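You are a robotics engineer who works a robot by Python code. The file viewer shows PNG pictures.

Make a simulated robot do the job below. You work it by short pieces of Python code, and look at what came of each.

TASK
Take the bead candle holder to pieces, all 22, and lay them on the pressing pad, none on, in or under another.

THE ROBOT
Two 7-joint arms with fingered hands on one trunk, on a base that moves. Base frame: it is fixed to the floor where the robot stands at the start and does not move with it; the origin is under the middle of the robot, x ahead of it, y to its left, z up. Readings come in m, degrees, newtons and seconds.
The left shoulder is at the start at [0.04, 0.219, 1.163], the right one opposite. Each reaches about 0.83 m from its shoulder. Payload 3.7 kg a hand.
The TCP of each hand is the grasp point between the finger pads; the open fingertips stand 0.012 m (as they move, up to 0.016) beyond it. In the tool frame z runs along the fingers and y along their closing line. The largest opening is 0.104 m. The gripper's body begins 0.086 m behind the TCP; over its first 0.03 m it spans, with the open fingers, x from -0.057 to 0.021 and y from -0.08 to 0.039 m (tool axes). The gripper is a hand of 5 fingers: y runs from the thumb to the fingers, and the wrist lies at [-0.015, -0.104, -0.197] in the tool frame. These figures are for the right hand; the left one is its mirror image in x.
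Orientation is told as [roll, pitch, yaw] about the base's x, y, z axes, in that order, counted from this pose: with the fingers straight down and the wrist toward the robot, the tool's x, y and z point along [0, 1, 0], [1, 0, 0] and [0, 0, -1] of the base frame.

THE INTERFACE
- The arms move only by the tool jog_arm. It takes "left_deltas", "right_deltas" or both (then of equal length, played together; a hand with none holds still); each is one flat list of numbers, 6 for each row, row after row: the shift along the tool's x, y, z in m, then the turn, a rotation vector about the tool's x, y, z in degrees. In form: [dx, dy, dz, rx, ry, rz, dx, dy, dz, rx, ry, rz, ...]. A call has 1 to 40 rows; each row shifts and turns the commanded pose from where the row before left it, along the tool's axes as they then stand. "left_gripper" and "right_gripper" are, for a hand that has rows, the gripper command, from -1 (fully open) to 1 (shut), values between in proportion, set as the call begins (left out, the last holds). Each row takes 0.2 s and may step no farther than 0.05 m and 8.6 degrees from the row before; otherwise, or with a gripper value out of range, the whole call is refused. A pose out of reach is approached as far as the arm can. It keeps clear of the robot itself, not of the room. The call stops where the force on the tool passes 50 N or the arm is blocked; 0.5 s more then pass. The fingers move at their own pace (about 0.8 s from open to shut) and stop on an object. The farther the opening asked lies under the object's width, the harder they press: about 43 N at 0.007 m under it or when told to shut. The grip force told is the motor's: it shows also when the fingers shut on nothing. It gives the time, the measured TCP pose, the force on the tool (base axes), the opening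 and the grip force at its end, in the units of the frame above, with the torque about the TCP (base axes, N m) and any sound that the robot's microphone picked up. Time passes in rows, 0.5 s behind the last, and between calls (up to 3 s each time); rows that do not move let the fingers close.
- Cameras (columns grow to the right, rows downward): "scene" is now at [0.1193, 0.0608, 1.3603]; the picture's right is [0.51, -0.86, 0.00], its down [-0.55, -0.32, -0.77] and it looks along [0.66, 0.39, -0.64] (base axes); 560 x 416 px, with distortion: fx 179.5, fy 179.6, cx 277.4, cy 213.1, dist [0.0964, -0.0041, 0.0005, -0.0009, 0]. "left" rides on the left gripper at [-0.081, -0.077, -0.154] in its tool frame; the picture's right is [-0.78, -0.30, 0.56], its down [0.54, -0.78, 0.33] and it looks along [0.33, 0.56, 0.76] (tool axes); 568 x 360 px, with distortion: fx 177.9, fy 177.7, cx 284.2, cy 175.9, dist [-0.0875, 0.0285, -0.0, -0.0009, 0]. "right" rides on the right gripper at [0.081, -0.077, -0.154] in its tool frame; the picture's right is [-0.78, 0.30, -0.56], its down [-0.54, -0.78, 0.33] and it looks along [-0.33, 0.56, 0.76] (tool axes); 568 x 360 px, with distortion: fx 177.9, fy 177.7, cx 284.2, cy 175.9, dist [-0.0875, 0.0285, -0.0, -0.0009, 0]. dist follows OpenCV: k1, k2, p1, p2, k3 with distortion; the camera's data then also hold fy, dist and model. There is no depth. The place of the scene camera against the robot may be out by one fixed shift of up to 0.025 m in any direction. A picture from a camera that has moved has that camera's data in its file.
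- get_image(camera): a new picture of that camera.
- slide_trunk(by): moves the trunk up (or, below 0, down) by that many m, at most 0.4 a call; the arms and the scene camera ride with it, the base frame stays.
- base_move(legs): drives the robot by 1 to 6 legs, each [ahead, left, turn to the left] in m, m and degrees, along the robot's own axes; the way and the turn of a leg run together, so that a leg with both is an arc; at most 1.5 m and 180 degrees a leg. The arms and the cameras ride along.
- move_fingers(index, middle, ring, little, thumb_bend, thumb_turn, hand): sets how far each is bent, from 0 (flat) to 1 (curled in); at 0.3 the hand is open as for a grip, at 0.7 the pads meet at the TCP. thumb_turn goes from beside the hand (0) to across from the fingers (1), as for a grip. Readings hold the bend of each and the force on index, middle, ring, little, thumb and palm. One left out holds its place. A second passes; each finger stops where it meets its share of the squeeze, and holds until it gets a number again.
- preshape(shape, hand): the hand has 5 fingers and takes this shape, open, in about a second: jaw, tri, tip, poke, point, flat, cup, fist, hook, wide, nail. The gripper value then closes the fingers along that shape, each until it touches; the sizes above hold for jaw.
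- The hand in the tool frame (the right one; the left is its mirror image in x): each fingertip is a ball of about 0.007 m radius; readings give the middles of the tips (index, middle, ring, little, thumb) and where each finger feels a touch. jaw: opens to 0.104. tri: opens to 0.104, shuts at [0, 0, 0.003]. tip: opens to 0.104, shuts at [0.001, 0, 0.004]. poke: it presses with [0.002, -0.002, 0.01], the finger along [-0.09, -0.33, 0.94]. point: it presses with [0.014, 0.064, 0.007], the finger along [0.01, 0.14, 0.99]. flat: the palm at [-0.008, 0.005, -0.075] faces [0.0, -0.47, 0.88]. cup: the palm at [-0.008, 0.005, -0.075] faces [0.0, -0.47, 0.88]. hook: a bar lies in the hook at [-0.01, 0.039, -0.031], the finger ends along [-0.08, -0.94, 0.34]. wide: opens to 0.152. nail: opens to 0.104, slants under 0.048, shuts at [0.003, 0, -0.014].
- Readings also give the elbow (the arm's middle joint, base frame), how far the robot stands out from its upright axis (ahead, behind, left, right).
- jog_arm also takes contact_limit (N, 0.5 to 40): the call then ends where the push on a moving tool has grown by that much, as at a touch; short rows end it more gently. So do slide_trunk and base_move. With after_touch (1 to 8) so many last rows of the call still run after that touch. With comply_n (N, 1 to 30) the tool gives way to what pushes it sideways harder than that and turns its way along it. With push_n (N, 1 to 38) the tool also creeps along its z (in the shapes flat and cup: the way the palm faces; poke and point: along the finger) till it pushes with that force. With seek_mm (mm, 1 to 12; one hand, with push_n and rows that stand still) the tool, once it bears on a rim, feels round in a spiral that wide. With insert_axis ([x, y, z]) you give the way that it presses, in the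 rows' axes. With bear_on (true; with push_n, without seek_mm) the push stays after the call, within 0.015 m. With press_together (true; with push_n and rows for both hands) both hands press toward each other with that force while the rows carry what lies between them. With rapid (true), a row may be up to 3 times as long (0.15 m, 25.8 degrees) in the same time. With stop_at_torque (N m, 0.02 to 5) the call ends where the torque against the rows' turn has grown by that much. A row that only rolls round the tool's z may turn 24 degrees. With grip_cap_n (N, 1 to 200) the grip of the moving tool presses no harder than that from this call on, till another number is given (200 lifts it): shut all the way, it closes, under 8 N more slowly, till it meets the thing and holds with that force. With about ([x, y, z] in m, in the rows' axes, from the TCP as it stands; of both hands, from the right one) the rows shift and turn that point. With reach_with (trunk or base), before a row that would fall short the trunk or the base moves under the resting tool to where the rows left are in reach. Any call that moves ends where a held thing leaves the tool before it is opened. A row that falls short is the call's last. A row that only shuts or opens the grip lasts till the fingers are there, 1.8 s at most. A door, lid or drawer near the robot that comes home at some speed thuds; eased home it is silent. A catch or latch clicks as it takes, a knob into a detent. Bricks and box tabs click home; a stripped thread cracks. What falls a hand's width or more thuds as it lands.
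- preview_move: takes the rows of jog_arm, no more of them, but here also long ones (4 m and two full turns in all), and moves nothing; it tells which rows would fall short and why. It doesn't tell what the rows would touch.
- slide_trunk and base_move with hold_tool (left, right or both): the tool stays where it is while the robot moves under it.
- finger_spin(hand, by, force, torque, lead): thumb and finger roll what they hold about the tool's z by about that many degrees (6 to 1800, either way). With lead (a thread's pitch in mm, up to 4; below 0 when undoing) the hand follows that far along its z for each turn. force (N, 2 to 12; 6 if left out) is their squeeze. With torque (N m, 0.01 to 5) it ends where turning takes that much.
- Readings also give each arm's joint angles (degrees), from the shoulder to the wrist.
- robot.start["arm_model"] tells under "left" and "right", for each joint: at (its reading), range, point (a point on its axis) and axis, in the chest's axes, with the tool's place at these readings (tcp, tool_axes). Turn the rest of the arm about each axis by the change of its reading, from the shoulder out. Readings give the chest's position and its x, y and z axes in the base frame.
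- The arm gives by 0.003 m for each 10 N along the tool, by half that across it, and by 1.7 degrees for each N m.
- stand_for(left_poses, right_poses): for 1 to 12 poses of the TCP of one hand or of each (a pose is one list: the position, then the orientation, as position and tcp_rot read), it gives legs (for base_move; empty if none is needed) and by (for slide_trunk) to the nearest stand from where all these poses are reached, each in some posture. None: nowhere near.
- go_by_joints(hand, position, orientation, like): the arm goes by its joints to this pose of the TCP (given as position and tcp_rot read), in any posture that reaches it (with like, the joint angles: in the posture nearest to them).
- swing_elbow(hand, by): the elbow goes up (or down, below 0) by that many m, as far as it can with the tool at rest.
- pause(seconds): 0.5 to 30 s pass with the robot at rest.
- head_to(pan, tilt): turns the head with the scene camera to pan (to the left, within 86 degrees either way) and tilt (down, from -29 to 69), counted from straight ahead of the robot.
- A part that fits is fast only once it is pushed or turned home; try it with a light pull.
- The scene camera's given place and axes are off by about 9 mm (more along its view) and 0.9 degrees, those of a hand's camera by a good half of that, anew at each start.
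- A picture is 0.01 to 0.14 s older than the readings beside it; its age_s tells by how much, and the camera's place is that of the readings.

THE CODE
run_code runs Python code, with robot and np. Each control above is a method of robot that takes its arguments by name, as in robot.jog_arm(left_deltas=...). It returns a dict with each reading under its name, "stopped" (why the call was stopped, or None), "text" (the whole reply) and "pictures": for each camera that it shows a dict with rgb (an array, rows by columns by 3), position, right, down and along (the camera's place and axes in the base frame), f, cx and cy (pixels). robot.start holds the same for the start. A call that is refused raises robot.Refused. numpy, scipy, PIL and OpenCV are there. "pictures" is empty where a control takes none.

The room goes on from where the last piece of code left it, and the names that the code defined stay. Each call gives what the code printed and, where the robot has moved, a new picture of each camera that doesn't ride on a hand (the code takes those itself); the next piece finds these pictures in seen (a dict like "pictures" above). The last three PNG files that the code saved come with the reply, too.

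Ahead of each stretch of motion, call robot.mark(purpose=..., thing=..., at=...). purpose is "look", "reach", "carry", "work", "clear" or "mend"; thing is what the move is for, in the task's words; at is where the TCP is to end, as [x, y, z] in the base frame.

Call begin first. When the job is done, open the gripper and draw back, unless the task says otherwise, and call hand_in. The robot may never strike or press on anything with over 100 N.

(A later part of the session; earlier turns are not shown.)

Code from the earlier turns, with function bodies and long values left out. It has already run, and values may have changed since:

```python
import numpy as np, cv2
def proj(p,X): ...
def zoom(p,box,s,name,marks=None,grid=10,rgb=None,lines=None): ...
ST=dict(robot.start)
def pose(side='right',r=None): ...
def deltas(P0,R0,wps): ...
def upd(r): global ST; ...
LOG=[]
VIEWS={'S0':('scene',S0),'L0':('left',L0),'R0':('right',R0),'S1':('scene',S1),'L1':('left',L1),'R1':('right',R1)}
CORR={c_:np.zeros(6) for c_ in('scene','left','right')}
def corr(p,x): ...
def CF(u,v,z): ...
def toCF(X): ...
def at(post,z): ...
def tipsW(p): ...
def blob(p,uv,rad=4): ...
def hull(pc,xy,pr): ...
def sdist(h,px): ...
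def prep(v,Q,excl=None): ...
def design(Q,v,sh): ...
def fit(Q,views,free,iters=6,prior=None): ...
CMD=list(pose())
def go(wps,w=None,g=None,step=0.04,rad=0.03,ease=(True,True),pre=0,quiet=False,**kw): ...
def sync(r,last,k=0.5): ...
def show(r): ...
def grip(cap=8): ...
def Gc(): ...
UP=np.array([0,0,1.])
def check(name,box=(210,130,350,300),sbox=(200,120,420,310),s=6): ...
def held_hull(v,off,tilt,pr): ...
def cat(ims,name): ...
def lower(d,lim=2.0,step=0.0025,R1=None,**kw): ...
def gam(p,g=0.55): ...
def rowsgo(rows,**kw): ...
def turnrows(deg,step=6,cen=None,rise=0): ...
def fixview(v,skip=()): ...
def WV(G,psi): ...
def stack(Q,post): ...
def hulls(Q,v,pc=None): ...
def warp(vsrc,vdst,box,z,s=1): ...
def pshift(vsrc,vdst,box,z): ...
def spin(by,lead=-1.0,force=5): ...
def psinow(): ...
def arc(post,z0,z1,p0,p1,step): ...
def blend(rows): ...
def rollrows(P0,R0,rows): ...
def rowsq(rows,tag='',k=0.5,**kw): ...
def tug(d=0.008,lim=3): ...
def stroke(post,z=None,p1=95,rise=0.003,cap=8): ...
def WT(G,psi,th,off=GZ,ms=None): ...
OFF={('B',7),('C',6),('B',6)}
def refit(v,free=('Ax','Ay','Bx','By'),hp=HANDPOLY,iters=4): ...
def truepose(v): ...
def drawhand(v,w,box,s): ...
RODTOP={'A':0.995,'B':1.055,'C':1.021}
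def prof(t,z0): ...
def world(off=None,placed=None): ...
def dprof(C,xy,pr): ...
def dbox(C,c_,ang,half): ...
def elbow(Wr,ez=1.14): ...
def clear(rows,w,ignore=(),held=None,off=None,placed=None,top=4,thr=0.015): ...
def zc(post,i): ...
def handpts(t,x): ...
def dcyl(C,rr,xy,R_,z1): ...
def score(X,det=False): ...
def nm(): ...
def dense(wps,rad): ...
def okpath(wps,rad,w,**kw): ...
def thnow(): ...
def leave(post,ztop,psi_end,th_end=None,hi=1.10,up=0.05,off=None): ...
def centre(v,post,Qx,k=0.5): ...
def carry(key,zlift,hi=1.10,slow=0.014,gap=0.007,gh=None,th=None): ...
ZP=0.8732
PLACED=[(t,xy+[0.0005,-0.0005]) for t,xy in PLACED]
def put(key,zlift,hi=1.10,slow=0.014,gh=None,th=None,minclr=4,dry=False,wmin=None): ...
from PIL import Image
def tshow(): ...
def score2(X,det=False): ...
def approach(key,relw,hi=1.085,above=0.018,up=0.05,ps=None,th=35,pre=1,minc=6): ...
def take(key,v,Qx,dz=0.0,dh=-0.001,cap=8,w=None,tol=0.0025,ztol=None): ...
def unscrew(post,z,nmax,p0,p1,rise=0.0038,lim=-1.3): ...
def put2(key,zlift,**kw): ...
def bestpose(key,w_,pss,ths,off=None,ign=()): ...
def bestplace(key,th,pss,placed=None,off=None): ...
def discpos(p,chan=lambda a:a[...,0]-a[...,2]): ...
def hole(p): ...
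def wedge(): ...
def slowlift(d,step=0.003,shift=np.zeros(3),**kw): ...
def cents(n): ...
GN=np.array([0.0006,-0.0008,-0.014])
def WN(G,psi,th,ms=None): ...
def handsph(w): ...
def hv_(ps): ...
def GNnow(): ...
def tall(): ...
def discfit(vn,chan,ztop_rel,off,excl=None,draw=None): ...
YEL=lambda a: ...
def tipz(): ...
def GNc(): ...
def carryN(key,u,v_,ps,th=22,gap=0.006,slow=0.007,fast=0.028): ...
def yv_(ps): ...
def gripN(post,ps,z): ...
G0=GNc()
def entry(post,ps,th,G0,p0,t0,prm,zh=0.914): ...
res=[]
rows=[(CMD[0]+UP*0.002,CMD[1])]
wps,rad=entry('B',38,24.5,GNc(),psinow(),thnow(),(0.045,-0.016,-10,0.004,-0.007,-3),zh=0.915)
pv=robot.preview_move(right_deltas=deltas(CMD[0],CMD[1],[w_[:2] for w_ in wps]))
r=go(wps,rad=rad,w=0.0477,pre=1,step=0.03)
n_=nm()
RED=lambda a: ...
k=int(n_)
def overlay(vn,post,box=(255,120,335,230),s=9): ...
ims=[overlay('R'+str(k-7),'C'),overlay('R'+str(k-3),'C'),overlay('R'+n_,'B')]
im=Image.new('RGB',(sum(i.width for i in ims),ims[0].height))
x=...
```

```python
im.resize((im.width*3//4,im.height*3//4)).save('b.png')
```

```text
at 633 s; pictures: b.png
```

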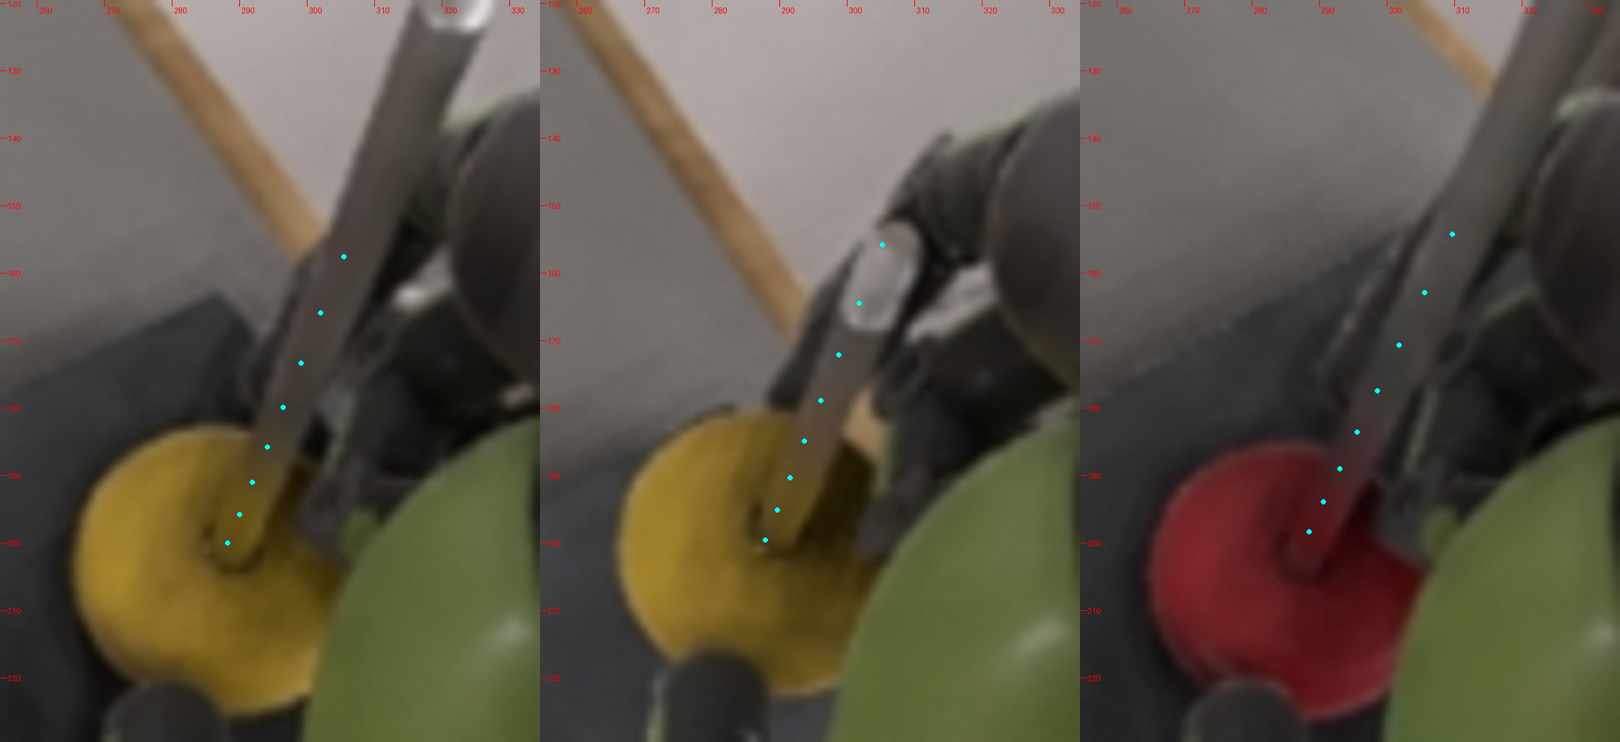

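```python
def seat(target,thing):
    P,R=CMD; g=GNnow(); sh=np.r_[target[:2]-g[:2],0]; D=g[2]-0.9015
    robot.mark(purpose='reach',thing=thing,at=[float(x) for x in P+sh-UP*(g[2]-0.903)])
    n=int(np.ceil(D/0.0022)); rows=[(P+sh*min(1,(i+1)/2)-UP*D*(i+1)/n,R) for i in range(n)]
    r=upd(robot.jog_arm(right_deltas=deltas(P,R,rows),contact_limit=3)); LOG.append(r); sync(r,rows[-1]); show(r); tall(); tipz()
    if GNnow()[2]>0.9085: print('stopped high'); return False
    ia=[float(x) for x in CMD[1].T@np.array([0,0,-1.])]
    r=upd(robot.jog_arm(right_deltas=[0]*6,right_gripper=1,grip_cap_n=5,push_n=3,insert_axis=ia)); LOG.append(r); CMD[:]=list(pose()); show(r); tall(); tipz()
    r=upd(robot.jog_arm(right_deltas=[0]*6*6,push_n=9,insert_axis=ia)); LOG.append(r); CMD[:]=list(pose()); show(r); tall(); tipz(); print(r.get('right_mean force'))
    return True
seat(np.array([0.5989,0.3014]),'red bottom bead of the middle rod')
n_=nm(); check(n_,box=(245,165,325,275),s=8,sbox=(240,170,400,300)).save('a.png')
print('fit',discfit('R'+n_,RED,0.9036-GNnow()[2],GN))
```

```text
STOP: stopped in row 7 (right hand): the force on the tool changed by as much as was asked; the commanded pose now l t=635.0 G=[0.6017, 0.3061, 0.8913] F=[0.0, 0.3, 0.6] w=0.0485 ff=[0.0, 0.9, 0.0, 0.0, 0.1, 0.0] q=[97, 66, -117, 108, -141, 55, -60] el=[0.25, 0.14, 1.17] 
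    GN [0.5978 0.3019 0.907 ] forces [0.0, 0.9, 0.0, 0.0, 0.1, 0.0] gf 0.1
    middle tip [ -8.3  -4.8 -46.7] touch [-13.6   6.4 -23.8] offset fwd,y,up [  4.6  11.2 -23. ]
   tip 0 z over base 8.8 touch z over base None
   tip 4 z over base 9.9 touch z over base None
t=636.6 G=[0.6011, 0.3061, 0.8898] F=[-0.5, 0.3, 2.0] w=0.0404 ff=[4.2, 0.1, 0.0, 0.0, 4.3, 0.1] q=[97, 66, -117, 108, -141, 55, -60] el=[0.24, 0.15, 1.17] 
    GN [0.5971 0.3019 0.9055] forces [4.2, 0.1, 0.0, 0.0, 4.3, 0.1] gf 4.7
    index tip [  1.4  26.  -14.1] touch [  2.4  21.2 -11.8] offset fwd,y,up [ 1.9 -4.8 -1.7]
    thumb tip [  1.7 -26.9 -15. ] touch [ -0.3 -22.2 -13.5] offset fwd,y,up [-1.2  4.7 -2.2]
   tip 0 z over base 8.6 touch z over base 6.8
   tip 4 z over base 9.2 touch z over base 7.1
t=638.2 G=[0.602, 0.3067, 0.8869] F=[-0.6, -0.1, 7.9] w=0.0403 ff=[4.5, 0.1, 0.0, 0.1, 10.7, 0.1] q=[96, 66, -117, 108, -142, 54, -60] el=[0.25, 0.15, 1.17] 
    GN [0.598  0.3023 0.9026] forces [4.5, 0.1, 0.0, 0.1, 10.7, 0.1] gf 4.7
    index tip [  1.5  26.6 -14.4] touch [  1.7  21.4 -13.9] offset fwd,y,up [ 0.4 -5.2 -0.4]
    thumb tip [  1.8 -26.8 -16.2] touch [ -0.7 -26.2 -10.8] offset fwd,y,up [-0.   0.6 -5.9]
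   tip 0 z over base 5.9 touch z over base 5.5
   tip 4 z over base 7.5 touch z over base 1.5
[-0.84, -0.3, 5.91]
fit (array([-0.5,  1.6,  0.2, 32. ]), array([0.59874904, 0.3008728 , 0.9036    ]))
at 638 s; pictures: scene, a.png
```

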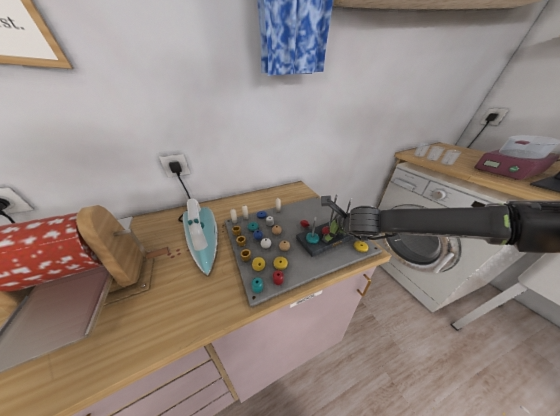

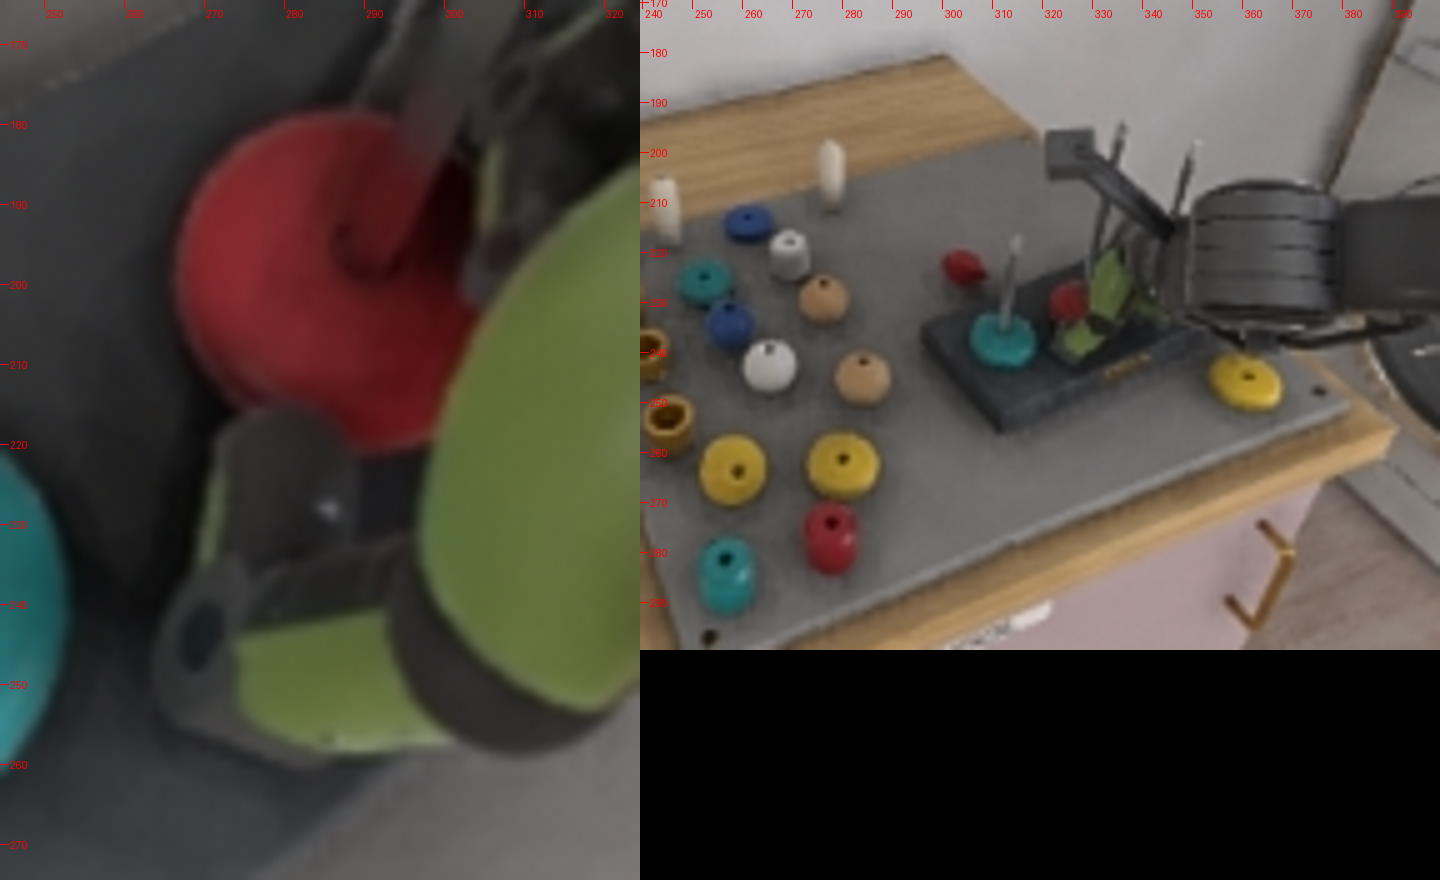

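```python
ia=[float(x) for x in CMD[1].T@np.array([0,0,-1.])]
robot.mark(purpose='carry',thing='red bottom bead of the middle rod',at=[float(x) for x in WN(CF(.021,.135,ZP+0.007),20,22)[0]])
r=upd(robot.jog_arm(right_deltas=[0]*6,right_gripper=1,grip_cap_n=9,push_n=8,insert_axis=ia)); LOG.append(r); CMD[:]=list(pose()); show(r); tall(); tipz()
r=slowlift(0.02,0.0035); tall(); tipz()
n_=nm(); check(n_,box=(245,165,325,275),s=8,sbox=(240,170,400,300)).save('a.png')
print('fit',discfit('R'+n_,RED,-0.0007,GN))
```

```text
t=638.9 G=[0.6019, 0.3071, 0.8867] F=[-1.6, 0.5, 7.4] w=0.0397 ff=[7.9, 0.0, 0.1, 0.1, 12.1, 0.0] q=[96, 66, -117, 108, -142, 54, -60] el=[0.25, 0.15, 1.17] 
    GN [0.5979 0.3027 0.9024] forces [7.9, 0.0, 0.1, 0.1, 12.1, 0.0] gf 9.3
    index tip [  1.5  26.6 -14.4] touch [  1.5  21.6 -14.1] offset fwd,y,up [ 0.1 -5.  -0.3]
    thumb tip [  1.8 -26.8 -16.2] touch [ -0.8 -25.2 -12.7] offset fwd,y,up [-0.9  1.6 -4.3]
   tip 0 z over base 5.7 touch z over base 5.4
   tip 4 z over base 7.3 touch z over base 3.0
t=640.8 G=[0.6024, 0.3069, 0.9025] F=[-0.2, -0.5, 0.4] w=0.0381 ff=[4.0, 0.0, 0.1, 0.0, 4.0, 0.0] q=[98, 67, -116, 109, -139, 56, -62] el=[0.24, 0.14, 1.18] 
   mean [-0.32, -0.06, -0.49] gf 4.3 wedge [1.5, 0.1]
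    index tip [  1.1  26.3 -13.3] touch [  2.5  21.5 -14.3] F 4.0
    middle tip [ -8.1  -2.7 -55.8] touch None F 0.0
    thumb tip [ -0.1 -26.6 -15. ] touch [ -0.2 -21.1 -15.1] F 4.0
    GN [0.5984 0.3025 0.9182] forces [4.0, 0.0, 0.1, 0.0, 4.0, 0.0] gf 4.3
    index tip [  1.1  26.3 -13.3] touch [  2.5  21.5 -14.3] offset fwd,y,up [ 0.9 -4.8  1.5]
    thumb tip [ -0.1 -26.6 -15. ] touch [ -0.2 -21.1 -15.1] offset fwd,y,up [-0.1  5.5  0.1]
   tip 0 z over base 20.3 touch z over base 21.8
   tip 4 z over base 21.2 touch z over base 21.3
fit (array([-0. ,  1.1,  0.2, 32. ]), array([0.59912803, 0.30177626, 0.9174762 ]))
at 641 s; pictures: scene, a.png
```

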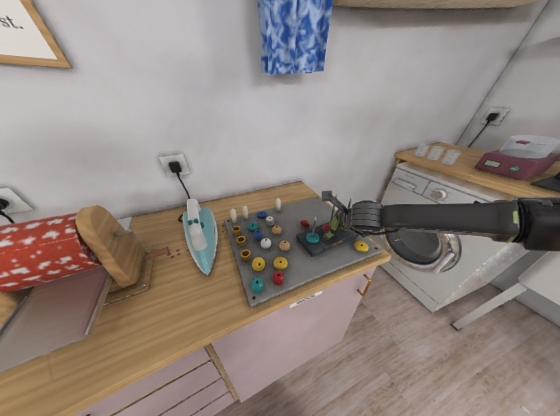

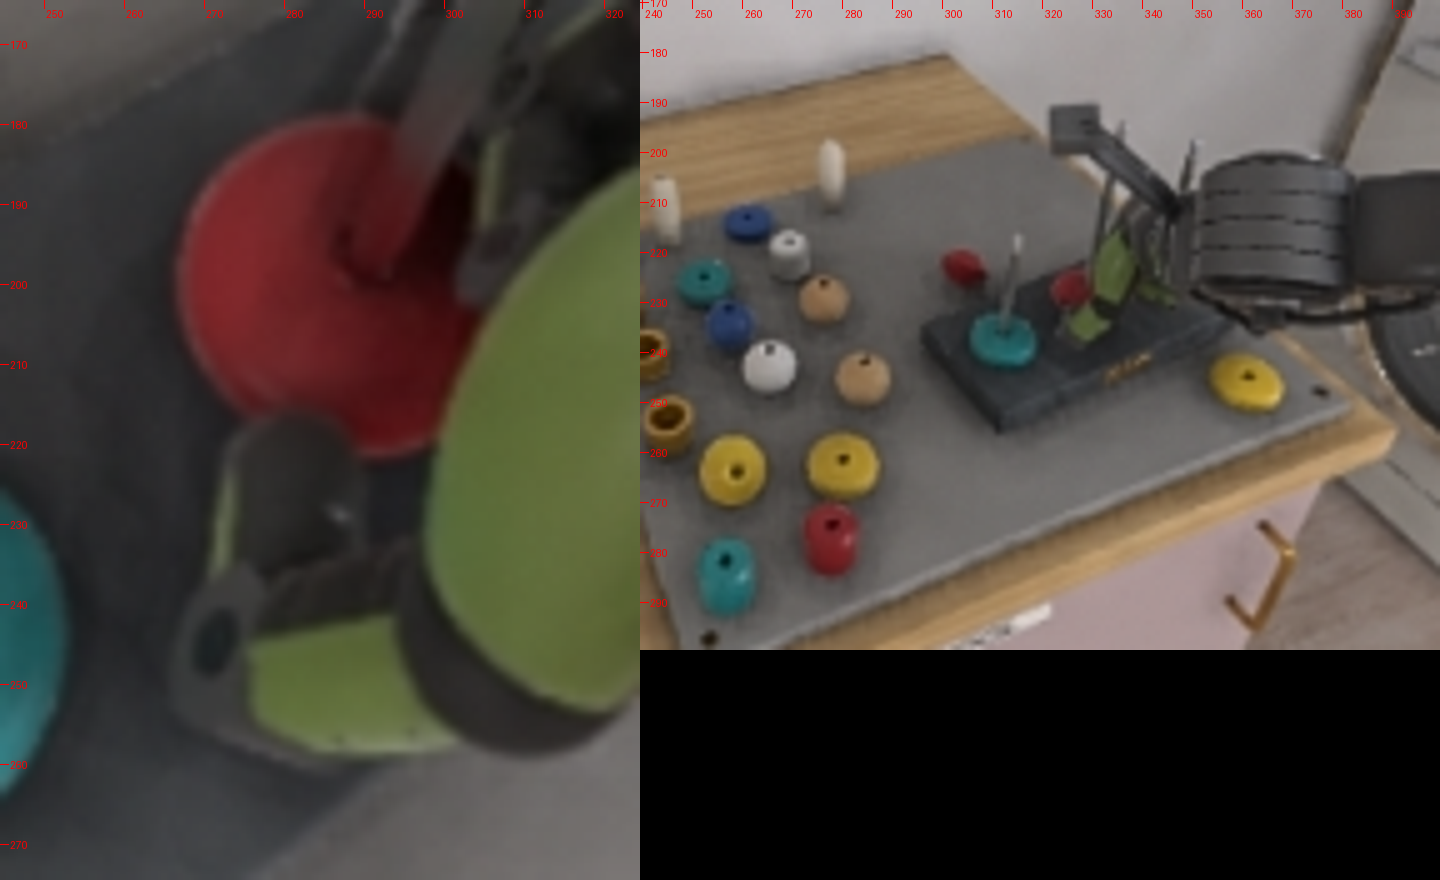

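```python
def sound():
    ff=ST['right_finger forces']; 
    if ff[0]<2.5 or ff[4]<2.5: return False
    w_=wedge(); return min(w_)>-2.2 and max(w_)<3.0 and ST['right_width']>0.0335
r=slowlift(RODTOP['B']-0.018-GNnow()[2],0.007); tall()
n_=nm(); check(n_,box=(245,165,325,275),s=8,sbox=(240,170,400,300)).save('b.png')
assert sound() and not r['stopped']
wps,rad,T=carryN('B0',.022,.135,18,gap=0.007)
OFF.add(('B',0))
c_=okpath(wps,rad,0.038,ignore=('pad',),top=6,thr=0.03)
assert all(x[0]>=8 or (x[1]=='rodB' and x[2]=='middle') for x in c_)
pv=robot.preview_move(right_deltas=deltas(CMD[0],CMD[1],[w_[:2] for w_ in wps])); assert 'every row is in reach' in pv['text']
robot.mark(purpose='carry',thing='red bottom bead of the middle rod',at=[float(x) for x in wps[-1][0]])
r=go(wps,rad=rad); tall()
print('GN over pad',(GNnow()[2]-ZP)*1000, toCF(GNnow()))
check(nm(),box=(225,145,345,295),s=6,sbox=(240,170,400,300)).save('a.png')
```

```text
t=644.9 G=[0.6011, 0.3073, 1.0224] F=[1.2, -0.7, -0.1] w=0.0379 ff=[3.6, 0.0, 0.0, 0.0, 3.6, 0.1] q=[112, 69, -110, 111, -122, 67, -76] el=[0.23, 0.14, 1.2] 
   mean [0.02, -0.09, -0.52] gf 3.6 wedge [0.7, 0.2]
    index tip [  1.1  26.3 -13.3] touch [  1.7  20.8 -13.8] F 3.6
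    middle tip [ -9.3  -3.4 -55. ] touch None F 0.0
    thumb tip [  0.3 -26.5 -14.8] touch [  0.8 -20.3 -14.8] F 3.6
    GN [0.5971 0.3029 1.0381] forces [3.6, 0.0, 0.0, 0.0, 3.6, 0.1] gf 3.6
    index tip [  1.1  26.3 -13.3] touch [  1.7  20.8 -13.8] offset fwd,y,up [ 0.3 -5.5  0.7]
    thumb tip [  0.3 -26.5 -14.8] touch [  0.8 -20.3 -14.8] offset fwd,y,up [0.4 6.2 0.2]
   clear [(5, 'rodB', 'middle'), (23, 'base', 'index'), (28, 'p18disc', 'index')]
rows 17 err mm [-1.2  0.5 -2.3] deg [-0.1 -0.3  0.1] t=648.7 G=[0.5168, 0.315, 0.8695] F=[-0.3, 0.3, -0.2] w=0.0381 ff=[4.0, 0.1, 0.0, 0.1, 4.0, 0.1] q=[96, 65, -122, 125, -146, 80, -32] el=[0.25, 0.15, 1.17] 
    GN [0.5122 0.3126 0.8854] forces [4.0, 0.1, 0.0, 0.1, 4.0, 0.1] gf 3.7
    index tip [  1.1  26.3 -13.3] touch [  2.2  21.2 -13.7] offset fwd,y,up [ 0.9 -5.1  0.8]
    thumb tip [  0.3 -26.5 -14.8] touch [  0.9 -21.  -14.8] offset fwd,y,up [0.6 5.5 0.2]
GN over pad 12.186019787051361 [0.02083259 0.13564462 0.88538602]
at 649 s; pictures: scene, b.png, a.png
```

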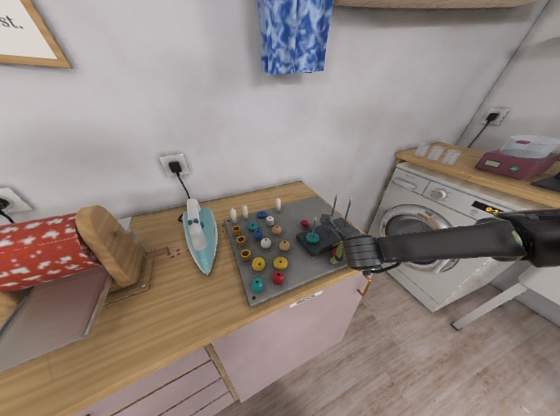

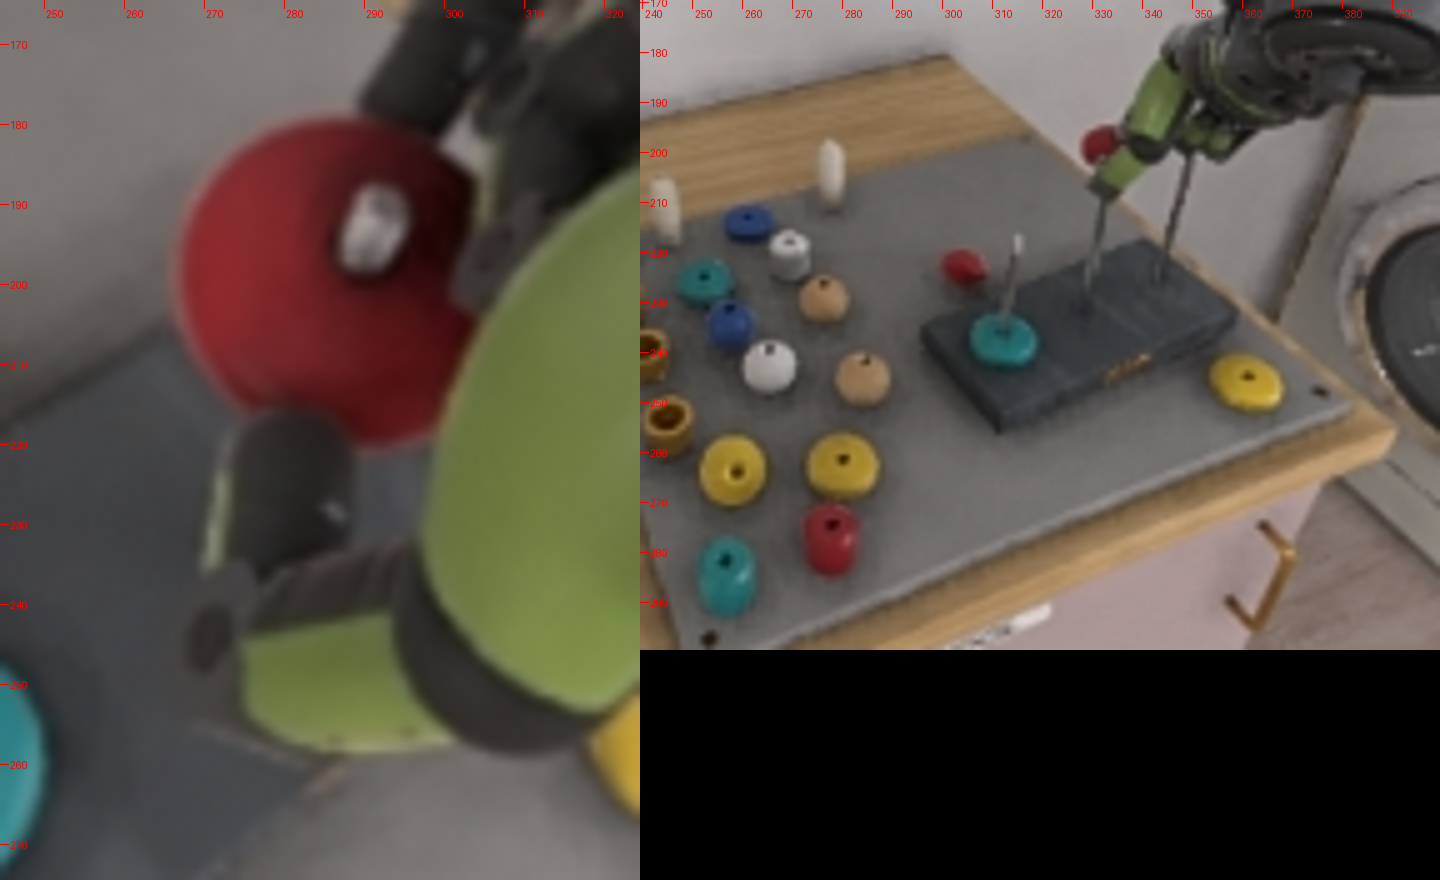

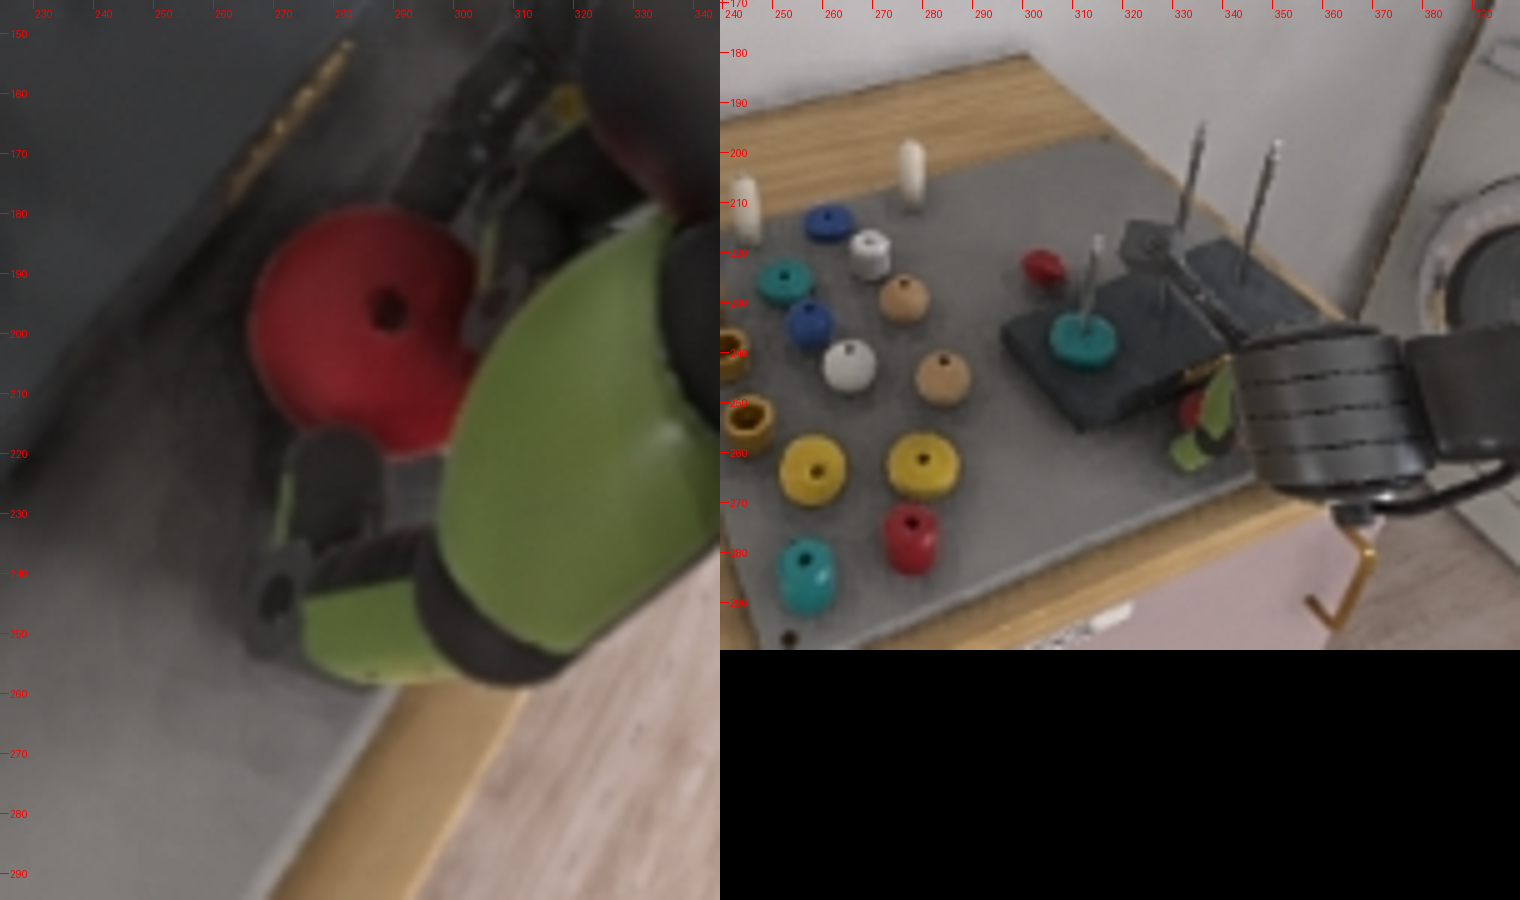

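```python
r=lower(0.0042,lim=1.5,step=0.0015); tall(); print('GN over pad',(GNnow()[2]-ZP)*1000)
PLACED.append(('disc',GNnow()[:2].copy()))
G0=GNc(); res=[]
for ps in (-6,0,5,36):
 for back in (0.035,0.05):
  for side in (0,-0.008,-0.016):
   for dps in ((0,6) if ps<20 else (-10,)):
    for s2 in (0,-0.004,-0.008):
        prm=(back,side,dps,0.004,s2,dps*0.3)
        wps,rad=entry('A',ps,24.5,G0,psinow(),thnow(),prm)
        c_=clear(dense(wps,rad)[6:],0.0477,ignore=('pad','p19disc'),top=8,thr=0.05)
        d={x[1]:x[0] for x in c_}; res.append((min(d.get('rodB',50),d.get('rodA',50)+12,d.get('A0disc',50)+13),ps,prm,c_[:5]))
res.sort(key=lambda x:-x[0])
for ps in (-6,0,5,36): print([x for x in res if x[1]==ps][0])
for ps in (-6,0,5,36):
    pv=robot.preview_move(right_deltas=deltas(CMD[0],CMD[1],[WN(gripN('A',ps,0.93)-hv_(ps)*0.04,ps,24.5),WN(gripN('A',ps,0.903),ps,24.5),WN(gripN('A',ps,1.025),ps,24.5),WN(CF(.024,.225,1.02),min(ps,10),22),WN(CF(.024,.225,ZP+0.007),min(ps,10),22)])); print(ps,pv['text'][:200])
for v_ in (.205,.225,.245):
    print(v_,[(ps,clear([WN(CF(.022,v_,ZP+0.008+d),ps,22) for d in (0,0.02,0.05,0.1)],0.0477,ignore=('pad',),top=1,thr=0.08)) for ps in (-6,0,6,12)])
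```

```text
t=649.7 G=[0.5166, 0.3153, 0.865] F=[-0.6, -0.1, 0.4] w=0.0381 ff=[4.0, 0.1, 0.1, 0.0, 4.0, 0.0] q=[96, 65, -122, 124, -146, 80, -32] el=[0.25, 0.15, 1.17] 
    GN [0.512  0.3129 0.8809] forces [4.0, 0.1, 0.1, 0.0, 4.0, 0.0] gf 4.1
    index tip [  1.1  26.3 -13.3] touch [  1.8  21.1 -14.3] offset fwd,y,up [ 0.3 -5.2  1.2]
    thumb tip [  0.3 -26.5 -14.8] touch [  0.7 -20.8 -15.1] offset fwd,y,up [0.3 5.7 0.5]
GN over pad 7.684523098288598
(17, -6, (0.035, 0, 0, 0.004, 0, 0.0), [(4, 'A0disc', 'thumb'), (5, 'base', 'thumb'), (5, 'rodA', 'middle'), (18, 'rodB', 'index'), (32, 'p17ball', 'thumb')])
(14, 0, (0.035, 0, 0, 0.004, 0, 0.0), [(4, 'A0disc', 'thumb'), (5, 'base', 'thumb'), (5, 'rodA', 'middle'), (14, 'rodB', 'index'), (34, 'p17ball', 'thumb')])
(11, 5, (0.035, 0, 0, 0.004, 0, 0.0), [(4, 'A0disc', 'thumb'), (5, 'base', 'thumb'), (5, 'rodA', 'middle'), (11, 'rodB', 'index'), (36, 'p17ball', 'thumb')])
(13, 36, (0.035, -0.016, -10, 0.004, -0.008, -3.0), [(4, 'A0disc', 'thumb'), (5, 'base', 'thumb'), (5, 'rodA', 'middle'), (13, 'rodB', 'index')])
-6 every row is in reach
right fingertips at the last pose, as now bent (base frame): [[0.507, 0.374, 0.88], [0.482, 0.402, 0.915], [0.465, 0.407, 0.915], [0.452, 0.408, 0.916], [0.507, 0.427, 0.881]]
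0 every row is in reach
right fingertips at the last pose, as now bent (base frame): [[0.51, 0.374, 0.88], [0.482, 0.4, 0.915], [0.465, 0.402, 0.915], [0.451, 0.402, 0.916], [0.505, 0.427, 0.881]]
5 every row is in reach
right fingertips at the last pose, as now bent (base frame): [[0.512, 0.375, 0.88], [0.483, 0.398, 0.915], [0.465, 0.399, 0.915], [0.451, 0.397, 0.916], [0.502, 0.427, 0.881]]
36 every row is in reach
right fingertips at the last pose, as now bent (base frame): [[0.515, 0.375, 0.88], [0.483, 0.396, 0.915], [0.465, 0.395, 0.915], [0.452, 0.392, 0.916], [0.5, 0.426, 0.881]]
0.205 [(-6, [(3, 'p19disc', 'index')]), (0, [(3, 'p19disc', 'index')]), (6, [(3, 'p19disc', 'index')]), (12, [(4, 'p19disc', 'index')])]
0.225 [(-6, [(19, 'p19disc', 'index')]), (0, [(18, 'p19disc', 'index')]), (6, [(18, 'p19disc', 'index')]), (12, [(17, 'base', 'index')])]
0.245 [(-6, [(18, 'p15disc', 'thumb')]), (0, [(22, 'base', 'index')]), (6, [(19, 'base', 'index')]), (12, [(16, 'base', 'index')])]
at 650 s; pictures: scene
```

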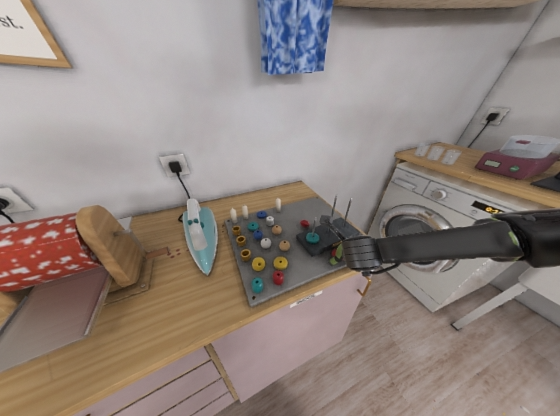

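```python
wps,rad=entry('A',0,24.5,GNc(),psinow(),thnow(),(0.04,0,0,0.004,0,0),zh=0.915)
okpath(wps,rad,0.0477,ignore=('pad','p19disc'),top=6,thr=0.03)
pv=robot.preview_move(right_deltas=deltas(CMD[0],CMD[1],[w_[:2] for w_ in wps])); assert 'every row is in reach' in pv['text']
robot.mark(purpose='reach',thing='teal bottom bead of the left rod',at=[float(x) for x in wps[-1][0]])
r=go(wps,rad=rad,w=0.0477,pre=1,step=0.03); tall()
n_=nm(); check(n_,box=(225,145,345,295),s=6,sbox=(240,170,400,300)).save('a.png')
TEAL=lambda a:a[...,1]-a[...,0]
print('target',gripN('A',0,0).round(4),'fit',discfit('R'+n_,TEAL,0.9036-GNnow()[2],GN))
overlay('R'+n_,'A').save('b.png')
```

```text
clear [(5, 'A0disc', 'thumb'), (5, 'rodA', 'middle'), (6, 'base', 'thumb'), (14, 'rodB', 'index'), (26, 'p18disc', 'index')]
rows 10 err mm [-0.5  0.9 -0.6] deg [-0.1 -0.  -0. ] t=653.2 G=[0.5915, 0.3715, 0.8987] F=[0.1, 0.4, 0.6] w=0.0477 ff=[0.0, 0.1, 0.0, 0.0, 0.1, 0.0] q=[94, 43, -113, 106, -130, 94, -18] el=[0.35, 0.23, 1.18] 
    GN [0.5857 0.3706 0.9144] forces [0.0, 0.1, 0.0, 0.0, 0.1, 0.0] gf 0.1
target [0.5862 0.3697 0.    ] fit (array([-0.2,  0.3,  0.2, 32. ]), array([0.5855042 , 0.37029904, 0.9036    ]))
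at 653 s; pictures: scene, a.png, b.png
```

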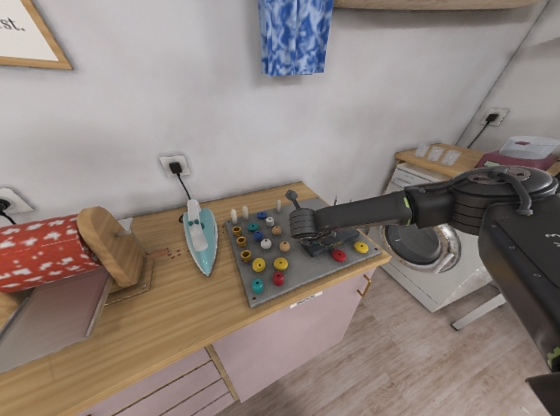

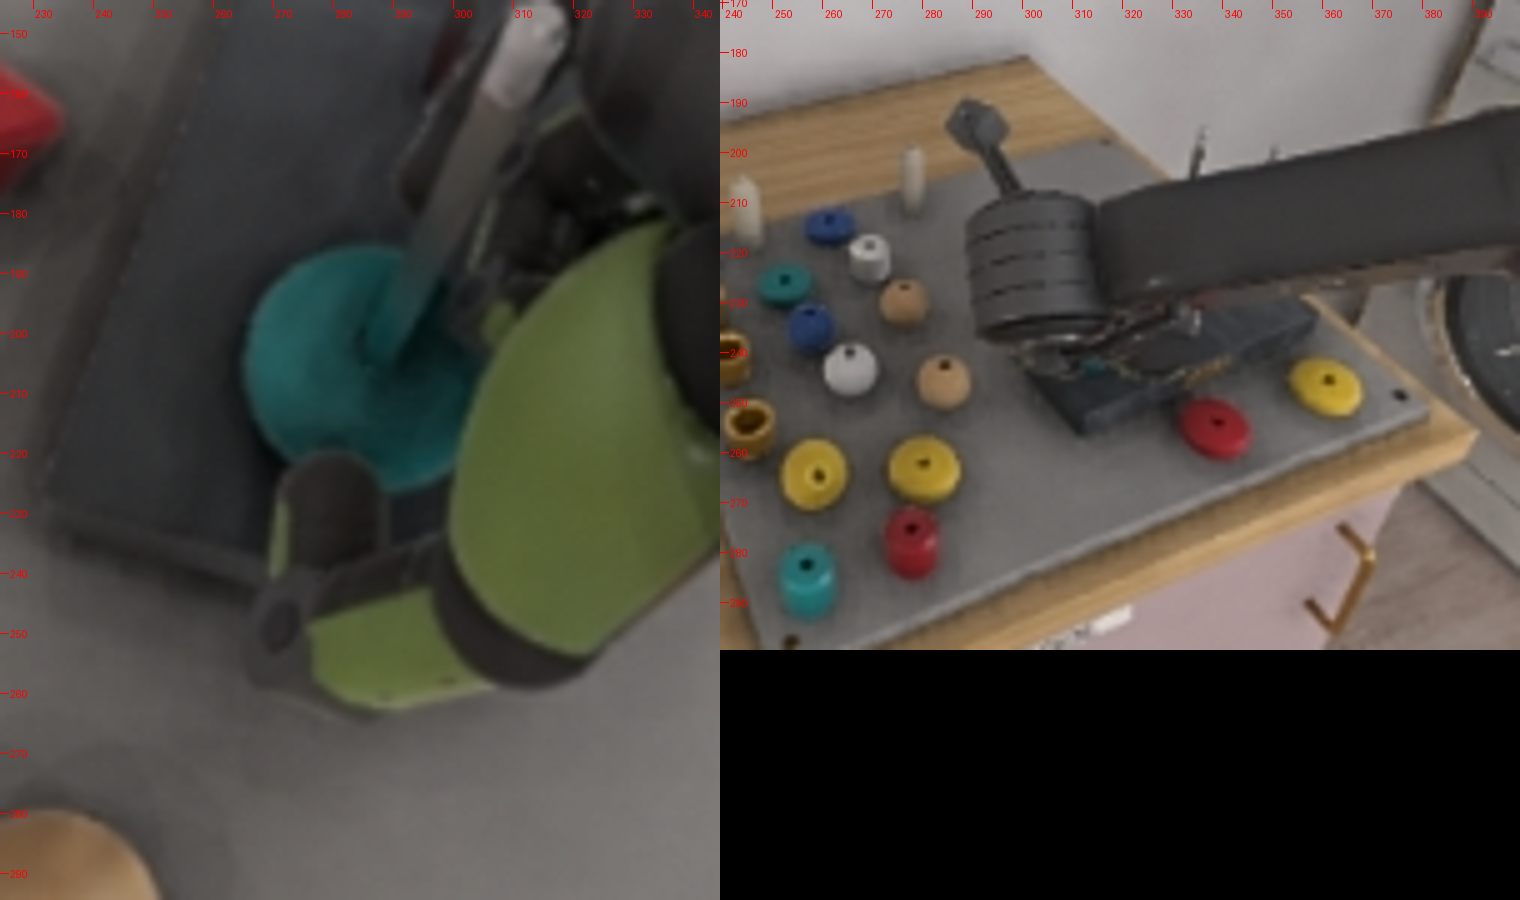

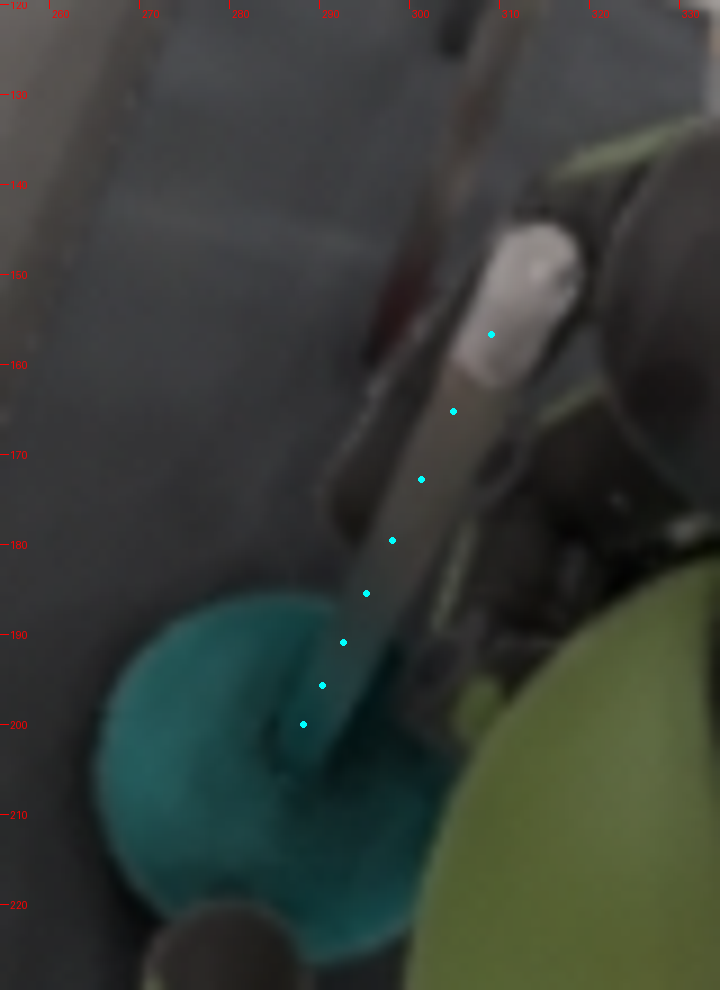

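```python
ok=seat(np.array([0.5858,0.3715]),'teal bottom bead of the left rod')
assert ok and GNnow()[2]<0.904 and ST['right_width']>0.035
ia=[float(x) for x in CMD[1].T@np.array([0,0,-1.])]
robot.mark(purpose='carry',thing='teal bottom bead of the left rod',at=[float(x) for x in WN(CF(.023,.235,ZP+0.007),3,22)[0]])
r=upd(robot.jog_arm(right_deltas=[0]*6,right_gripper=1,grip_cap_n=9,push_n=8,insert_axis=ia)); LOG.append(r); CMD[:]=list(pose()); show(r); tall(); tipz()
r=slowlift(0.02,0.0035); tall(); tipz()
n_=nm(); check(n_,box=(245,165,325,275),s=8,sbox=(240,170,400,300)).save('a.png')
```

```text
STOP: stopped in row 6 (right hand): the force on the tool changed by as much as was asked; the commanded pose now l t=654.9 G=[0.591, 0.3697, 0.8913] F=[-0.3, 1.0, 1.7] w=0.0477 ff=[0.0, 1.4, 0.0, 0.1, 0.0, 0.0] q=[93, 43, -113, 106, -130, 93, -18] el=[0.35, 0.23, 1.17] 
    GN [0.5852 0.3688 0.907 ] forces [0.0, 1.4, 0.0, 0.1, 0.0, 0.0] gf 0.0
    middle tip [ -9.5  -4.3 -47.2] touch [-12.9   5.  -24.3] offset fwd,y,up [  6.4   9.3 -22.2]
   tip 0 z over base 9.9 touch z over base None
   tip 4 z over base 9.9 touch z over base None
t=656.0 G=[0.5936, 0.371, 0.8904] F=[0.0, 0.5, 2.0] w=0.0392 ff=[3.7, 0.1, 0.1, 0.1, 4.4, 0.0] q=[93, 43, -113, 106, -130, 93, -18] el=[0.35, 0.23, 1.17] 
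    GN [0.5878 0.3701 0.9061] forces [3.7, 0.1, 0.1, 0.1, 4.4, 0.0] gf 3.2
    index tip [  1.4  26.9 -14.3] touch [  2.3  21.1 -12.4] offset fwd,y,up [ 1.6 -5.8 -1.4]
    thumb tip [  0.4 -28.2 -15.5] touch [  0.  -21.4 -14.8] offset fwd,y,up [-0.1  6.8 -0.8]
   tip 0 z over base 9.2 touch z over base 7.9
   tip 4 z over base 9.8 touch z over base 9.0
t=657.4 G=[0.5917, 0.372, 0.8876] F=[-0.4, 0.0, 8.4] w=0.0397 ff=[6.4, 0.0, 0.0, 0.0, 9.9, 0.0] q=[92, 42, -113, 106, -131, 93, -17] el=[0.35, 0.23, 1.17] 
    GN [0.5858 0.371  0.9033] forces [6.4, 0.0, 0.0, 0.0, 9.9, 0.0] gf 5.3
    index tip [  1.6  25.9 -13.2] touch [  1.7  20.7 -13.4] offset fwd,y,up [ 0.  -5.2  0.2]
    thumb tip [  1.8 -26.9 -16.5] touch [  0.2 -24.8 -12.1] offset fwd,y,up [ 0.4  2.1 -4.7]
   tip 0 z over base 5.5 touch z over base 5.7
   tip 4 z over base 8.5 touch z over base 3.9
[-1.04, 0.75, 4.78]
t=658.1 G=[0.5918, 0.3721, 0.8875] F=[-0.9, 2.1, 7.4] w=0.0391 ff=[8.5, 0.1, 0.0, 0.0, 12.6, 0.1] q=[93, 43, -113, 106, -131, 93, -17] el=[0.35, 0.23, 1.17] 
    GN [0.5859 0.3711 0.9032] forces [8.5, 0.1, 0.0, 0.0, 12.6, 0.1] gf 9.0
    index tip [  2.8  25.8 -15.1] touch [  1.4  21.3 -13.6] offset fwd,y,up [-0.6 -4.5 -1.9]
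    thumb tip [  1.8 -26.9 -16.5] touch [ -0.3 -25.2 -12.7] offset fwd,y,up [-0.3  1.7 -4.3]
   tip 0 z over base 7.5 touch z over base 5.6
   tip 4 z over base 8.5 touch z over base 4.1
t=660.1 G=[0.5926, 0.3701, 0.9019] F=[-0.1, 1.1, -1.1] w=0.0376 ff=[3.6, 0.0, 0.1, 0.0, 4.9, 0.0] q=[94, 43, -112, 106, -130, 94, -18] el=[0.34, 0.23, 1.18] 
   mean [-0.25, 1.2, -0.82] gf 3.8 wedge [0.2, 0.9]
    index tip [  2.3  25.3 -14. ] touch [  1.8  21.1 -14.5] F 3.6
    middle tip [ -9.3  -3.1 -55.6] touch None F 0.0
    thumb tip [  1.8 -28.  -13.6] touch [  0.6 -22.1 -15.1] F 4.9
    GN [0.5868 0.3692 0.9176] forces [3.6, 0.0, 0.1, 0.0, 4.9, 0.0] gf 3.8
    index tip [  2.3  25.3 -14. ] touch [  1.8  21.1 -14.5] offset fwd,y,up [-0.7 -4.2  0.2]
    thumb tip [  1.8 -28.  -13.6] touch [  0.6 -22.1 -15.1] offset fwd,y,up [-1.7  5.9  0.9]
   tip 0 z over base 20.8 touch z over base 21.1
   tip 4 z over base 20.2 touch z over base 21.1
at 660 s; pictures: scene, a.png
```

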